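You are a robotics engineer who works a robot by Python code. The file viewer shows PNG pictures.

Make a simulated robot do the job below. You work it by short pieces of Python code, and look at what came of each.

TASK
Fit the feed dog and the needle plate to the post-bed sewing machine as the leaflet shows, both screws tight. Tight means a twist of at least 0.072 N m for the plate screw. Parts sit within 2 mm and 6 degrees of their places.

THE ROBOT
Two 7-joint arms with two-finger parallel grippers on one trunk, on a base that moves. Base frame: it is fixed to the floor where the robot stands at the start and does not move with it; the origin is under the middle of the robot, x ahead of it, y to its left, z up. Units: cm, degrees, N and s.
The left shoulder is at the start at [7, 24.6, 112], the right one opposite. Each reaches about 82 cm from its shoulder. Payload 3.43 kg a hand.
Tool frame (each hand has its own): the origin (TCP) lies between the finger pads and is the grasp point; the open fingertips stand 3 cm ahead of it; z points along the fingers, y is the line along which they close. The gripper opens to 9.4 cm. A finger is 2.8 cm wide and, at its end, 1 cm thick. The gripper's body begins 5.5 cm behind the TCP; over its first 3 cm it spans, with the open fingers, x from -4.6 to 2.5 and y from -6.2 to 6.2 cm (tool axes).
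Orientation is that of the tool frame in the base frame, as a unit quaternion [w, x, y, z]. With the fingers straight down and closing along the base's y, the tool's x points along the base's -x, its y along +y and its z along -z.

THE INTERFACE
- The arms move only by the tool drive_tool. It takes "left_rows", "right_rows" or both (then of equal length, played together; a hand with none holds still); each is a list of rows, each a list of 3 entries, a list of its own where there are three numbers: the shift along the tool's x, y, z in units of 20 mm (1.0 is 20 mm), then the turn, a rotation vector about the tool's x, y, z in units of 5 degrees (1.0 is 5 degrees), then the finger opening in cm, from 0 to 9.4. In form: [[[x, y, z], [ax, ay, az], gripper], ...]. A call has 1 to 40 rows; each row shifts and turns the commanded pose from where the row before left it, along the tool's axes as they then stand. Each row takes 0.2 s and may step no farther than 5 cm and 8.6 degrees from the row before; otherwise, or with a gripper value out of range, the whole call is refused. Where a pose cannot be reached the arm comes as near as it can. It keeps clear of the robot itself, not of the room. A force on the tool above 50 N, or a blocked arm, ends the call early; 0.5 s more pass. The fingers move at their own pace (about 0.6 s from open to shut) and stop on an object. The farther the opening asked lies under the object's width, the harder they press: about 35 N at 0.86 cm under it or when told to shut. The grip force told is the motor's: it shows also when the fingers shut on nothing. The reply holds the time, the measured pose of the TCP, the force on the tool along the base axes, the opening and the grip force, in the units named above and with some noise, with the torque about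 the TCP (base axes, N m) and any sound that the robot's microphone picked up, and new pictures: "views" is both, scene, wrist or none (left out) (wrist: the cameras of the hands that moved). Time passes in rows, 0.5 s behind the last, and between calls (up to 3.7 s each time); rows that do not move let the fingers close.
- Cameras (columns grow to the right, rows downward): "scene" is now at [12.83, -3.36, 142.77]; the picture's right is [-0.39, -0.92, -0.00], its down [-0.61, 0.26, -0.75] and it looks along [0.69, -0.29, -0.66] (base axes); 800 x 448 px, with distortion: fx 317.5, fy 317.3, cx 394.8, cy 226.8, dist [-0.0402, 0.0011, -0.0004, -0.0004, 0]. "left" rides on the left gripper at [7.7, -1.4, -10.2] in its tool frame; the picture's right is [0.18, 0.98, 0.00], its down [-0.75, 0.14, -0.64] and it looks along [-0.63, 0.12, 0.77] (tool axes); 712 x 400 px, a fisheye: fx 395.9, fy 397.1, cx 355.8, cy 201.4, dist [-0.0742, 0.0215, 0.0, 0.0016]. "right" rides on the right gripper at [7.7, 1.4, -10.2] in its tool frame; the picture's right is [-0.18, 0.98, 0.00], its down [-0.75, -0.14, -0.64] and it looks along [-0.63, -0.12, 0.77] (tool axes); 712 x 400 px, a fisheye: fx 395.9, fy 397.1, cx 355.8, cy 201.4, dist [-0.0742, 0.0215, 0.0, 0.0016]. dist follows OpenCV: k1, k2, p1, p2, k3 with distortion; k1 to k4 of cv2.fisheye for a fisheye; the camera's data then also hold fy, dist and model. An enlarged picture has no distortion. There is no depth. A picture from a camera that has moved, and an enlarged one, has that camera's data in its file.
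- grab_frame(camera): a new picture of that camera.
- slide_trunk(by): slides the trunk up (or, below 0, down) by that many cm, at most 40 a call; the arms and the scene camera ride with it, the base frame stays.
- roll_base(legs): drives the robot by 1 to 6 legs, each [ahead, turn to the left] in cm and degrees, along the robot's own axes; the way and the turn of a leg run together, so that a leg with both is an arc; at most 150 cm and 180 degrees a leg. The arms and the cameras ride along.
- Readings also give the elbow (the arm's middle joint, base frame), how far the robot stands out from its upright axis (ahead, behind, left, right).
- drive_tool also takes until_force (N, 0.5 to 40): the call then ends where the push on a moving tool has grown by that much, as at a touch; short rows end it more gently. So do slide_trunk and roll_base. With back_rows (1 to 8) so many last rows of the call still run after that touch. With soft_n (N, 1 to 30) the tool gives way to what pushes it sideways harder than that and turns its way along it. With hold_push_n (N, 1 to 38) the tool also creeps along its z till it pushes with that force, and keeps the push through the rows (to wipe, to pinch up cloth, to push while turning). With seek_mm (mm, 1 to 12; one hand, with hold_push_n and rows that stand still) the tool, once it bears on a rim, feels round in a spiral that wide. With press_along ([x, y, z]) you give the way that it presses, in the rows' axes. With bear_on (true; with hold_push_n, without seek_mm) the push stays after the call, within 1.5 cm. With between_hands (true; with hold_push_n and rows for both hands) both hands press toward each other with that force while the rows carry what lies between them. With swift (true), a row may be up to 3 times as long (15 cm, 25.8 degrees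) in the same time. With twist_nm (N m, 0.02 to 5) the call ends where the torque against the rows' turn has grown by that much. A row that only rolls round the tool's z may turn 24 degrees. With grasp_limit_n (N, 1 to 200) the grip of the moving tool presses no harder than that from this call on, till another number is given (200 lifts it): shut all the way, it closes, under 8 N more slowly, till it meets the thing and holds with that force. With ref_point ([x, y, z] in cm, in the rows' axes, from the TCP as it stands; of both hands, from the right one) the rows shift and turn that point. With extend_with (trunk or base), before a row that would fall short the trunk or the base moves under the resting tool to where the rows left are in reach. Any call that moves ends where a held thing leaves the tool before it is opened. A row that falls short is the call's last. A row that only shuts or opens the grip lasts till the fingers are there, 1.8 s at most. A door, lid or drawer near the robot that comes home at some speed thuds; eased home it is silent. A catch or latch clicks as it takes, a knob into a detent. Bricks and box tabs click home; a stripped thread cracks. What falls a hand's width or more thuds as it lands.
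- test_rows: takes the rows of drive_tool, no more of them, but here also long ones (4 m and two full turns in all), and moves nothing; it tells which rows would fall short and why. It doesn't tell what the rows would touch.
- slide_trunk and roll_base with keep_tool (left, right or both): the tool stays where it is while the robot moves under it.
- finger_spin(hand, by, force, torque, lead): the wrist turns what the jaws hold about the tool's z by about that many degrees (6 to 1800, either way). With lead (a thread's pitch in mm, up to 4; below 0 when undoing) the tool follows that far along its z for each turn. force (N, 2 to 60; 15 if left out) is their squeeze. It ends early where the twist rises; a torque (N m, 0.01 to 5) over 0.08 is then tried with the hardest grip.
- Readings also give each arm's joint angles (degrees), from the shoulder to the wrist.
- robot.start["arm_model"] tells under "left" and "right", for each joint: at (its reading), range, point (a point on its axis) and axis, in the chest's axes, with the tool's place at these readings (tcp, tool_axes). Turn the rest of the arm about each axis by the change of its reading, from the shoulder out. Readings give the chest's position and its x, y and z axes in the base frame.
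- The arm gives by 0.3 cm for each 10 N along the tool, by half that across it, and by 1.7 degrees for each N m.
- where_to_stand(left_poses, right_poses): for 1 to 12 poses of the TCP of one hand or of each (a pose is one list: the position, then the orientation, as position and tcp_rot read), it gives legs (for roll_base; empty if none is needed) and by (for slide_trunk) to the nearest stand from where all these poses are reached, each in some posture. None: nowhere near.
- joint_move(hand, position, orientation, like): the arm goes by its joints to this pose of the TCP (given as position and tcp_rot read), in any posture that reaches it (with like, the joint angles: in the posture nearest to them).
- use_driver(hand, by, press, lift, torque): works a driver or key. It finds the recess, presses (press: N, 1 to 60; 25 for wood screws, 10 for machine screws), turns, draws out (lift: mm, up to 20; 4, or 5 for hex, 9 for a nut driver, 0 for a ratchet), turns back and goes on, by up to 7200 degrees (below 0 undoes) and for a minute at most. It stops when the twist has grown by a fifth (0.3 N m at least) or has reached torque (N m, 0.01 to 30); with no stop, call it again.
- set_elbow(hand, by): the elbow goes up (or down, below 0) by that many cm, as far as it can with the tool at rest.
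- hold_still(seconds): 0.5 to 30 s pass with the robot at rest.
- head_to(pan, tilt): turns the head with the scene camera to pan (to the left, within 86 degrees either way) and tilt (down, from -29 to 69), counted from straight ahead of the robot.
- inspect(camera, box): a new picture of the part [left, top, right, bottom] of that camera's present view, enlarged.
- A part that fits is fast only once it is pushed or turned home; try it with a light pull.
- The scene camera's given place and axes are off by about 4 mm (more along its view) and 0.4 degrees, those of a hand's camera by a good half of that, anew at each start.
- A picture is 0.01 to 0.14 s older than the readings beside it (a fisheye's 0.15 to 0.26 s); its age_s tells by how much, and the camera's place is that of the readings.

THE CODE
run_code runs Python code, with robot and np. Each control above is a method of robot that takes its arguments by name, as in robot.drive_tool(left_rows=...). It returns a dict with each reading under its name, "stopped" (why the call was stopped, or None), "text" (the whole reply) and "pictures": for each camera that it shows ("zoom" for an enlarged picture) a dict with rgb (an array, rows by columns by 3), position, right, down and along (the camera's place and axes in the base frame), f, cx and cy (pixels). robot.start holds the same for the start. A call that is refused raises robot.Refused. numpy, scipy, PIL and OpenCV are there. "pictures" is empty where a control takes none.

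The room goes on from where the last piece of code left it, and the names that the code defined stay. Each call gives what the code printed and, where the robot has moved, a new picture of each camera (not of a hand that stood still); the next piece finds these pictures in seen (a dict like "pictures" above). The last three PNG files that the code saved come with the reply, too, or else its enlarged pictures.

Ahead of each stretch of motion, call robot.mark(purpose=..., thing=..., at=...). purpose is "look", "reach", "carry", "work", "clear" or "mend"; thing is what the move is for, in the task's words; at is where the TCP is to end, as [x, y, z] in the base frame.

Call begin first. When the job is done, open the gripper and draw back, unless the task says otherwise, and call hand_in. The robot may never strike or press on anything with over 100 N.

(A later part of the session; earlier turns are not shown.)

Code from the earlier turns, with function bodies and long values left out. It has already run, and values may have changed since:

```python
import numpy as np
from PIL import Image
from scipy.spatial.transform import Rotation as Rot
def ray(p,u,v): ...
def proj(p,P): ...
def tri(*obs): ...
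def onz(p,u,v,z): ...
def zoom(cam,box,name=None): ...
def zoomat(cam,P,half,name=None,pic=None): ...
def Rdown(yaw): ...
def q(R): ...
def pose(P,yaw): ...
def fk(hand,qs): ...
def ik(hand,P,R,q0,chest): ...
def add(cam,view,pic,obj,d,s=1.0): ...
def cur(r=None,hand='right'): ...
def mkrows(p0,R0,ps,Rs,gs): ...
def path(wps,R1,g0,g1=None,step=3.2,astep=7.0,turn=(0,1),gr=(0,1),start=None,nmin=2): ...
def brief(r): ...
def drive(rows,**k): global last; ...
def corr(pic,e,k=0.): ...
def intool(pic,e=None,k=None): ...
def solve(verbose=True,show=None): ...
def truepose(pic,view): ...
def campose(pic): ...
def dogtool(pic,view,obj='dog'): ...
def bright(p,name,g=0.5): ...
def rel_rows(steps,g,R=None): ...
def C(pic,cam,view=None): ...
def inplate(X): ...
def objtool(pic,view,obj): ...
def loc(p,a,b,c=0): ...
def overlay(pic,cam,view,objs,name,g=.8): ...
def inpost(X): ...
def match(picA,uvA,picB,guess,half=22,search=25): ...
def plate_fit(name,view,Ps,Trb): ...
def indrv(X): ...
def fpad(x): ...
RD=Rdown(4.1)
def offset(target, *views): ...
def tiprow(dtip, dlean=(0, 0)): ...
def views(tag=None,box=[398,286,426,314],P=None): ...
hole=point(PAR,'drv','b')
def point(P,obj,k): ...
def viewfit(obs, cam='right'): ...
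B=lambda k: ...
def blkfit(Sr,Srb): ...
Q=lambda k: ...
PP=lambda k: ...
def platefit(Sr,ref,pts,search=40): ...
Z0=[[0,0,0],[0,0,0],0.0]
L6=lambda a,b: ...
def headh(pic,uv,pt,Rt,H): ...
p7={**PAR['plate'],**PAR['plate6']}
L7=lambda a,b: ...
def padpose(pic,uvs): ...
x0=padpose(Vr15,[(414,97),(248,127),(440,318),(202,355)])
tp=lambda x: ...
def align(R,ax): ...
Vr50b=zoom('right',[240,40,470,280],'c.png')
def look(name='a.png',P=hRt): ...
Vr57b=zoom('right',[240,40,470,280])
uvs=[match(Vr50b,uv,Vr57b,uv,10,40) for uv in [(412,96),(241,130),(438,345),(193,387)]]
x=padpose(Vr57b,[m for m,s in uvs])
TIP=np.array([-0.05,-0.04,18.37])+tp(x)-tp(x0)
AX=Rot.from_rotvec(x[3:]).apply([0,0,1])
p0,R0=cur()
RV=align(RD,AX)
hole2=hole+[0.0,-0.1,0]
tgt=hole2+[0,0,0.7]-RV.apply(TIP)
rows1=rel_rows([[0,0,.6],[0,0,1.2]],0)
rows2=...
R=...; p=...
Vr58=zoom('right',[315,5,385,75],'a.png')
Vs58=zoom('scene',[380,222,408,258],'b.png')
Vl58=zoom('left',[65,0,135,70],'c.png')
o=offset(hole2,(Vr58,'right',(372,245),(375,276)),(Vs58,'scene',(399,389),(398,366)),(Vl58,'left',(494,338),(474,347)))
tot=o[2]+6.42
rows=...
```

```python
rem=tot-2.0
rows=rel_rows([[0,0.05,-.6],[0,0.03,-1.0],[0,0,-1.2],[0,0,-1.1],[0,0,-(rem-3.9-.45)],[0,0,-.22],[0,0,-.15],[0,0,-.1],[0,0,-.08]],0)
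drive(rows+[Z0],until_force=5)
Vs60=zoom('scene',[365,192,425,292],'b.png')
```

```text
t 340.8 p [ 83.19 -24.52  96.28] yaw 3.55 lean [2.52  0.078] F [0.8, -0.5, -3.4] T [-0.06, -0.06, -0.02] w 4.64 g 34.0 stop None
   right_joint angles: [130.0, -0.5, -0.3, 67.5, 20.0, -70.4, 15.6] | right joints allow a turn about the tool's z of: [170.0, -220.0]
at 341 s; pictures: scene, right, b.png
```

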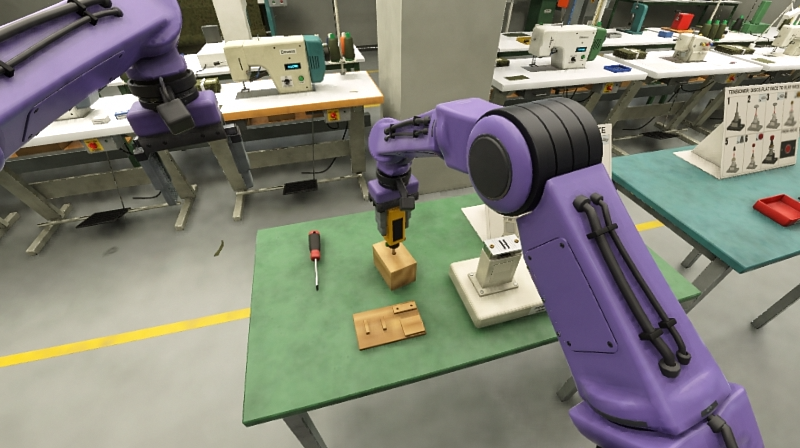

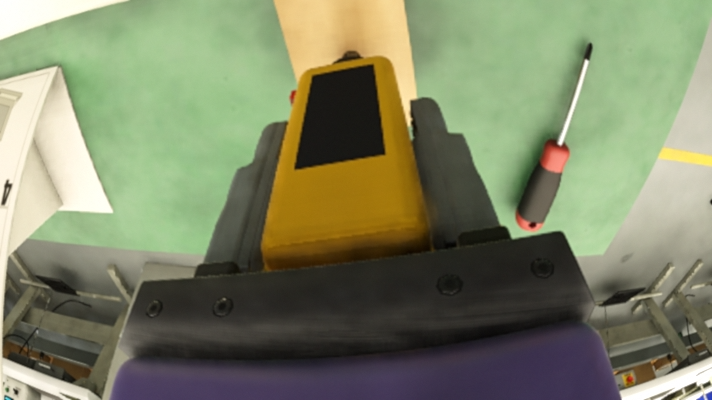

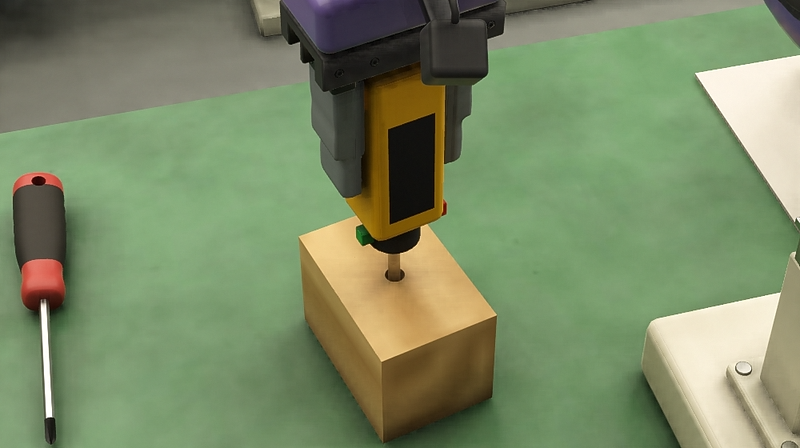

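```python
p0,R0=cur()
robot.mark(purpose='clear',thing='electric driver',at=[60,-29,112])
rows1=rel_rows([[0,0,0],[0,0,0.1],[0,0,1.2],[0,0,2.4],[0,0,2.8]],[5.6,6.8,7.5,7.5,7.5])
rows2=path([[82.3,-24.6,106],[74,-26,110],[60,-29,112]],Rdown(0),7.5,9.4,start=(p0+[0,0,6.5],R0),step=3.2,turn=(.1,1))
print(len(rows2),robot.test_rows(right_rows=rows1+rows2)['text'])
drive(rows1+rows2+[[[0,0,0],[0,0,0],9.4]])
Pf=zoom('scene',[482,228,528,264],'a.png')
Rf=zoomat('right',PP('hL')*.5+PP('hR')*.5,50);Image.fromarray(Rf['rgb']).rotate(180).save('b.png')
Vf=zoom('scene',[290,185,640,360],'c.png')
```

```text
12 right hand would fall short: row 14, 15, 16, 17 (row 14: the arm would meet the robot's body; short by 0.3 cm and 0.0 degrees; another posture of the arm reaches the last pose; with extend_with the robot looks for a place from which the rows are in reach)
t 345.1 p [ 65.56 -27.68 111.73] yaw 1.26 lean [0.572 0.121] F [0.1, 0.1, -0.5] T [-0.02, 0.01, 0.02] w 9.04 g 0.0 stop None
   right_joint angles: [169.5, -18.9, -18.0, 105.0, 47.0, -84.5, 0.3] | right hand out of reach, approached as far as the arm can: row 14 (row 14: the arm would meet the robot's body; short by 0.4 cm and 0.0 degrees) | right joints allow a turn about the tool's z of: [0.0, -170.0]
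at 345 s; pictures: scene, right, a.png, b.png, c.png
```

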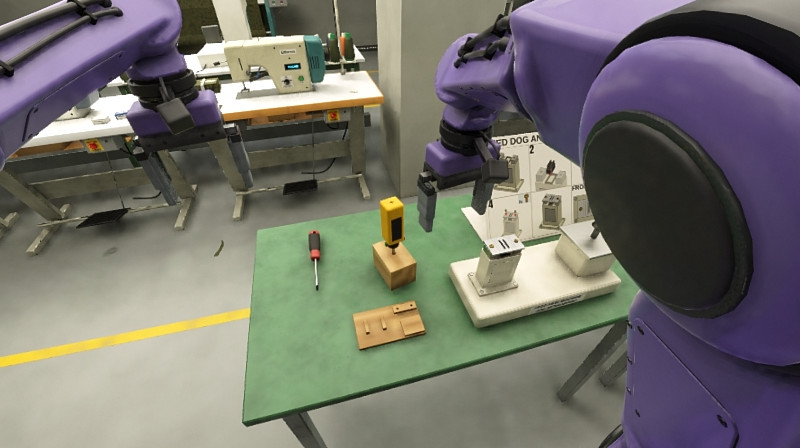

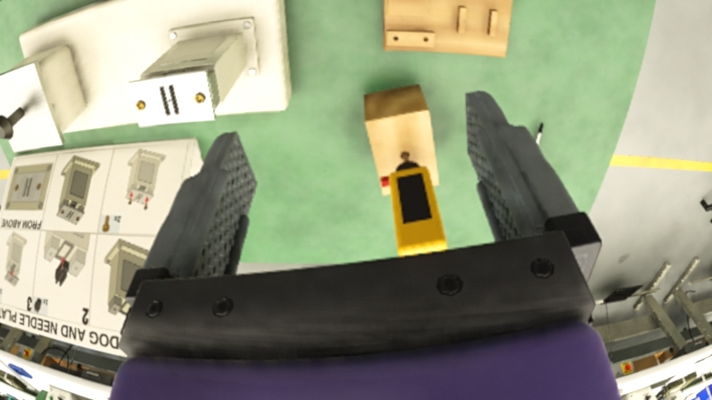

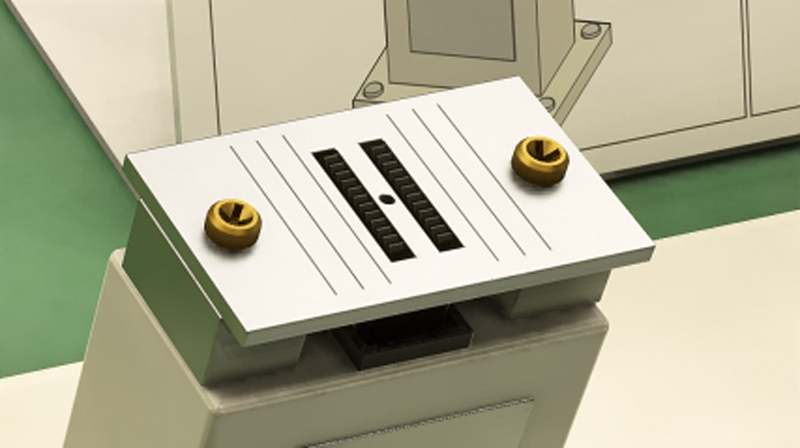

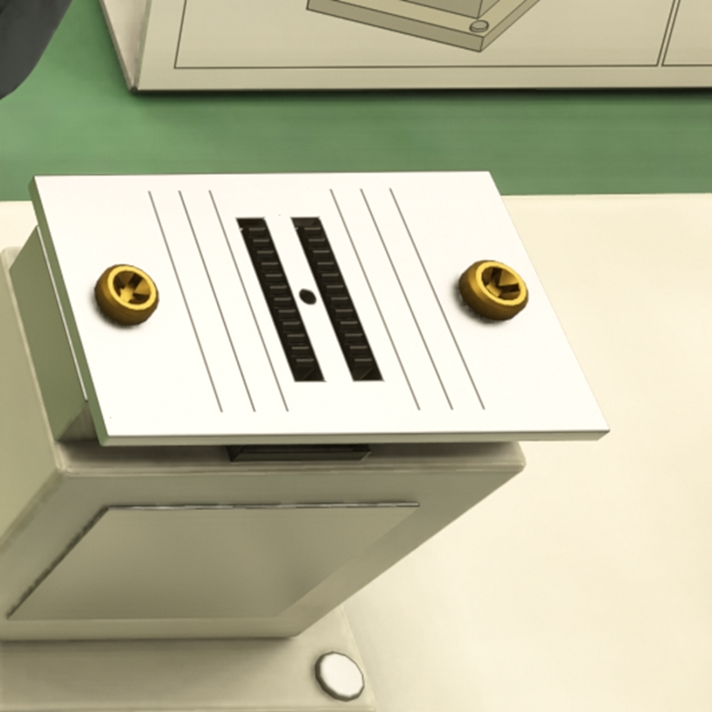

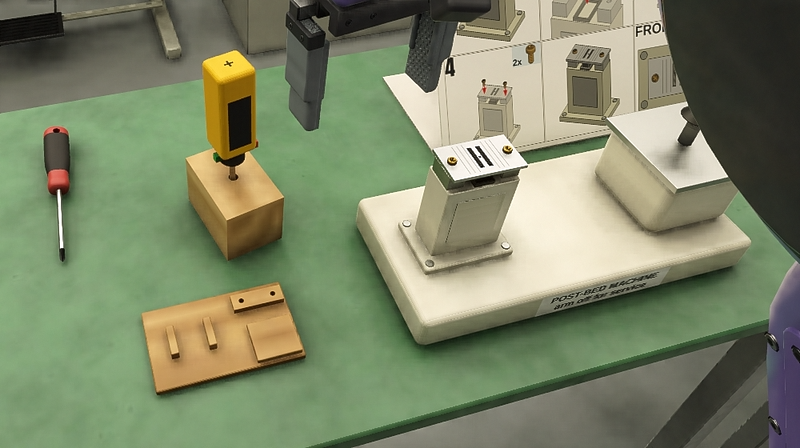

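```python
fl=lambda u,v:(711-u,711-v)
cs,cr=C(Pf,'scene'),C(Rf,'right')
Pts={k:tri((cs,*a),(cr,*fl(*b))) for k,a,b in (('fL',(128,154),(35,177)),('fR',(518,76),(490,172)),('nR',(655,246),(609,430)),('nL',(246,332),(106,435)),('c',(387,199),(307,296)),('headL',(235,214),(131,288)),('headR',(543,151),(499,283)))}
zc=np.mean([Pts[k][0][2] for k in ('fL','fR','nR','nL')])
for k,(X,e) in Pts.items(): print(k,'height over plate %.2f'%(X[2]-zc),e)
off=onz(cs,*proj(cs,PP('snL'))[0],PP('snL')[2])
print('seat corner predicted',proj(cs,PP('snL')),'seen (360,353)')
cn={k:inpost(onz(cs,*uv,p7['z'])) for k,uv in dict(fL=(128,154),fR=(518,76),nR=(655,246),nL=(246,332)).items()}
print('plate centre in post frame',np.mean(list(cn.values()),0),'turn',np.degrees(np.arctan2((cn['fR']+cn['nR']-cn['fL']-cn['nL'])[0],(cn['fL']+cn['nL']-cn['fR']-cn['nR'])[1])))
```

```text
fL height over plate 0.16 [0.042, 0.042]
fR height over plate -0.01 [0.038, 0.038]
nR height over plate -0.12 [0.039, 0.039]
nL height over plate -0.03 [0.038, 0.038]
c height over plate -0.02 [0.045, 0.045]
headL height over plate 0.47 [0.031, 0.031]
headR height over plate 0.35 [0.052, 0.052]
seat corner predicted [[362.087 353.276]] seen (360,353)
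plate centre in post frame [ 0.001 -0.058  0.365] turn 0.05570398264587792
at 345 s; pictures: none, as the robot has not moved
```

Request:
hand_in()

```text
Handed in.
```

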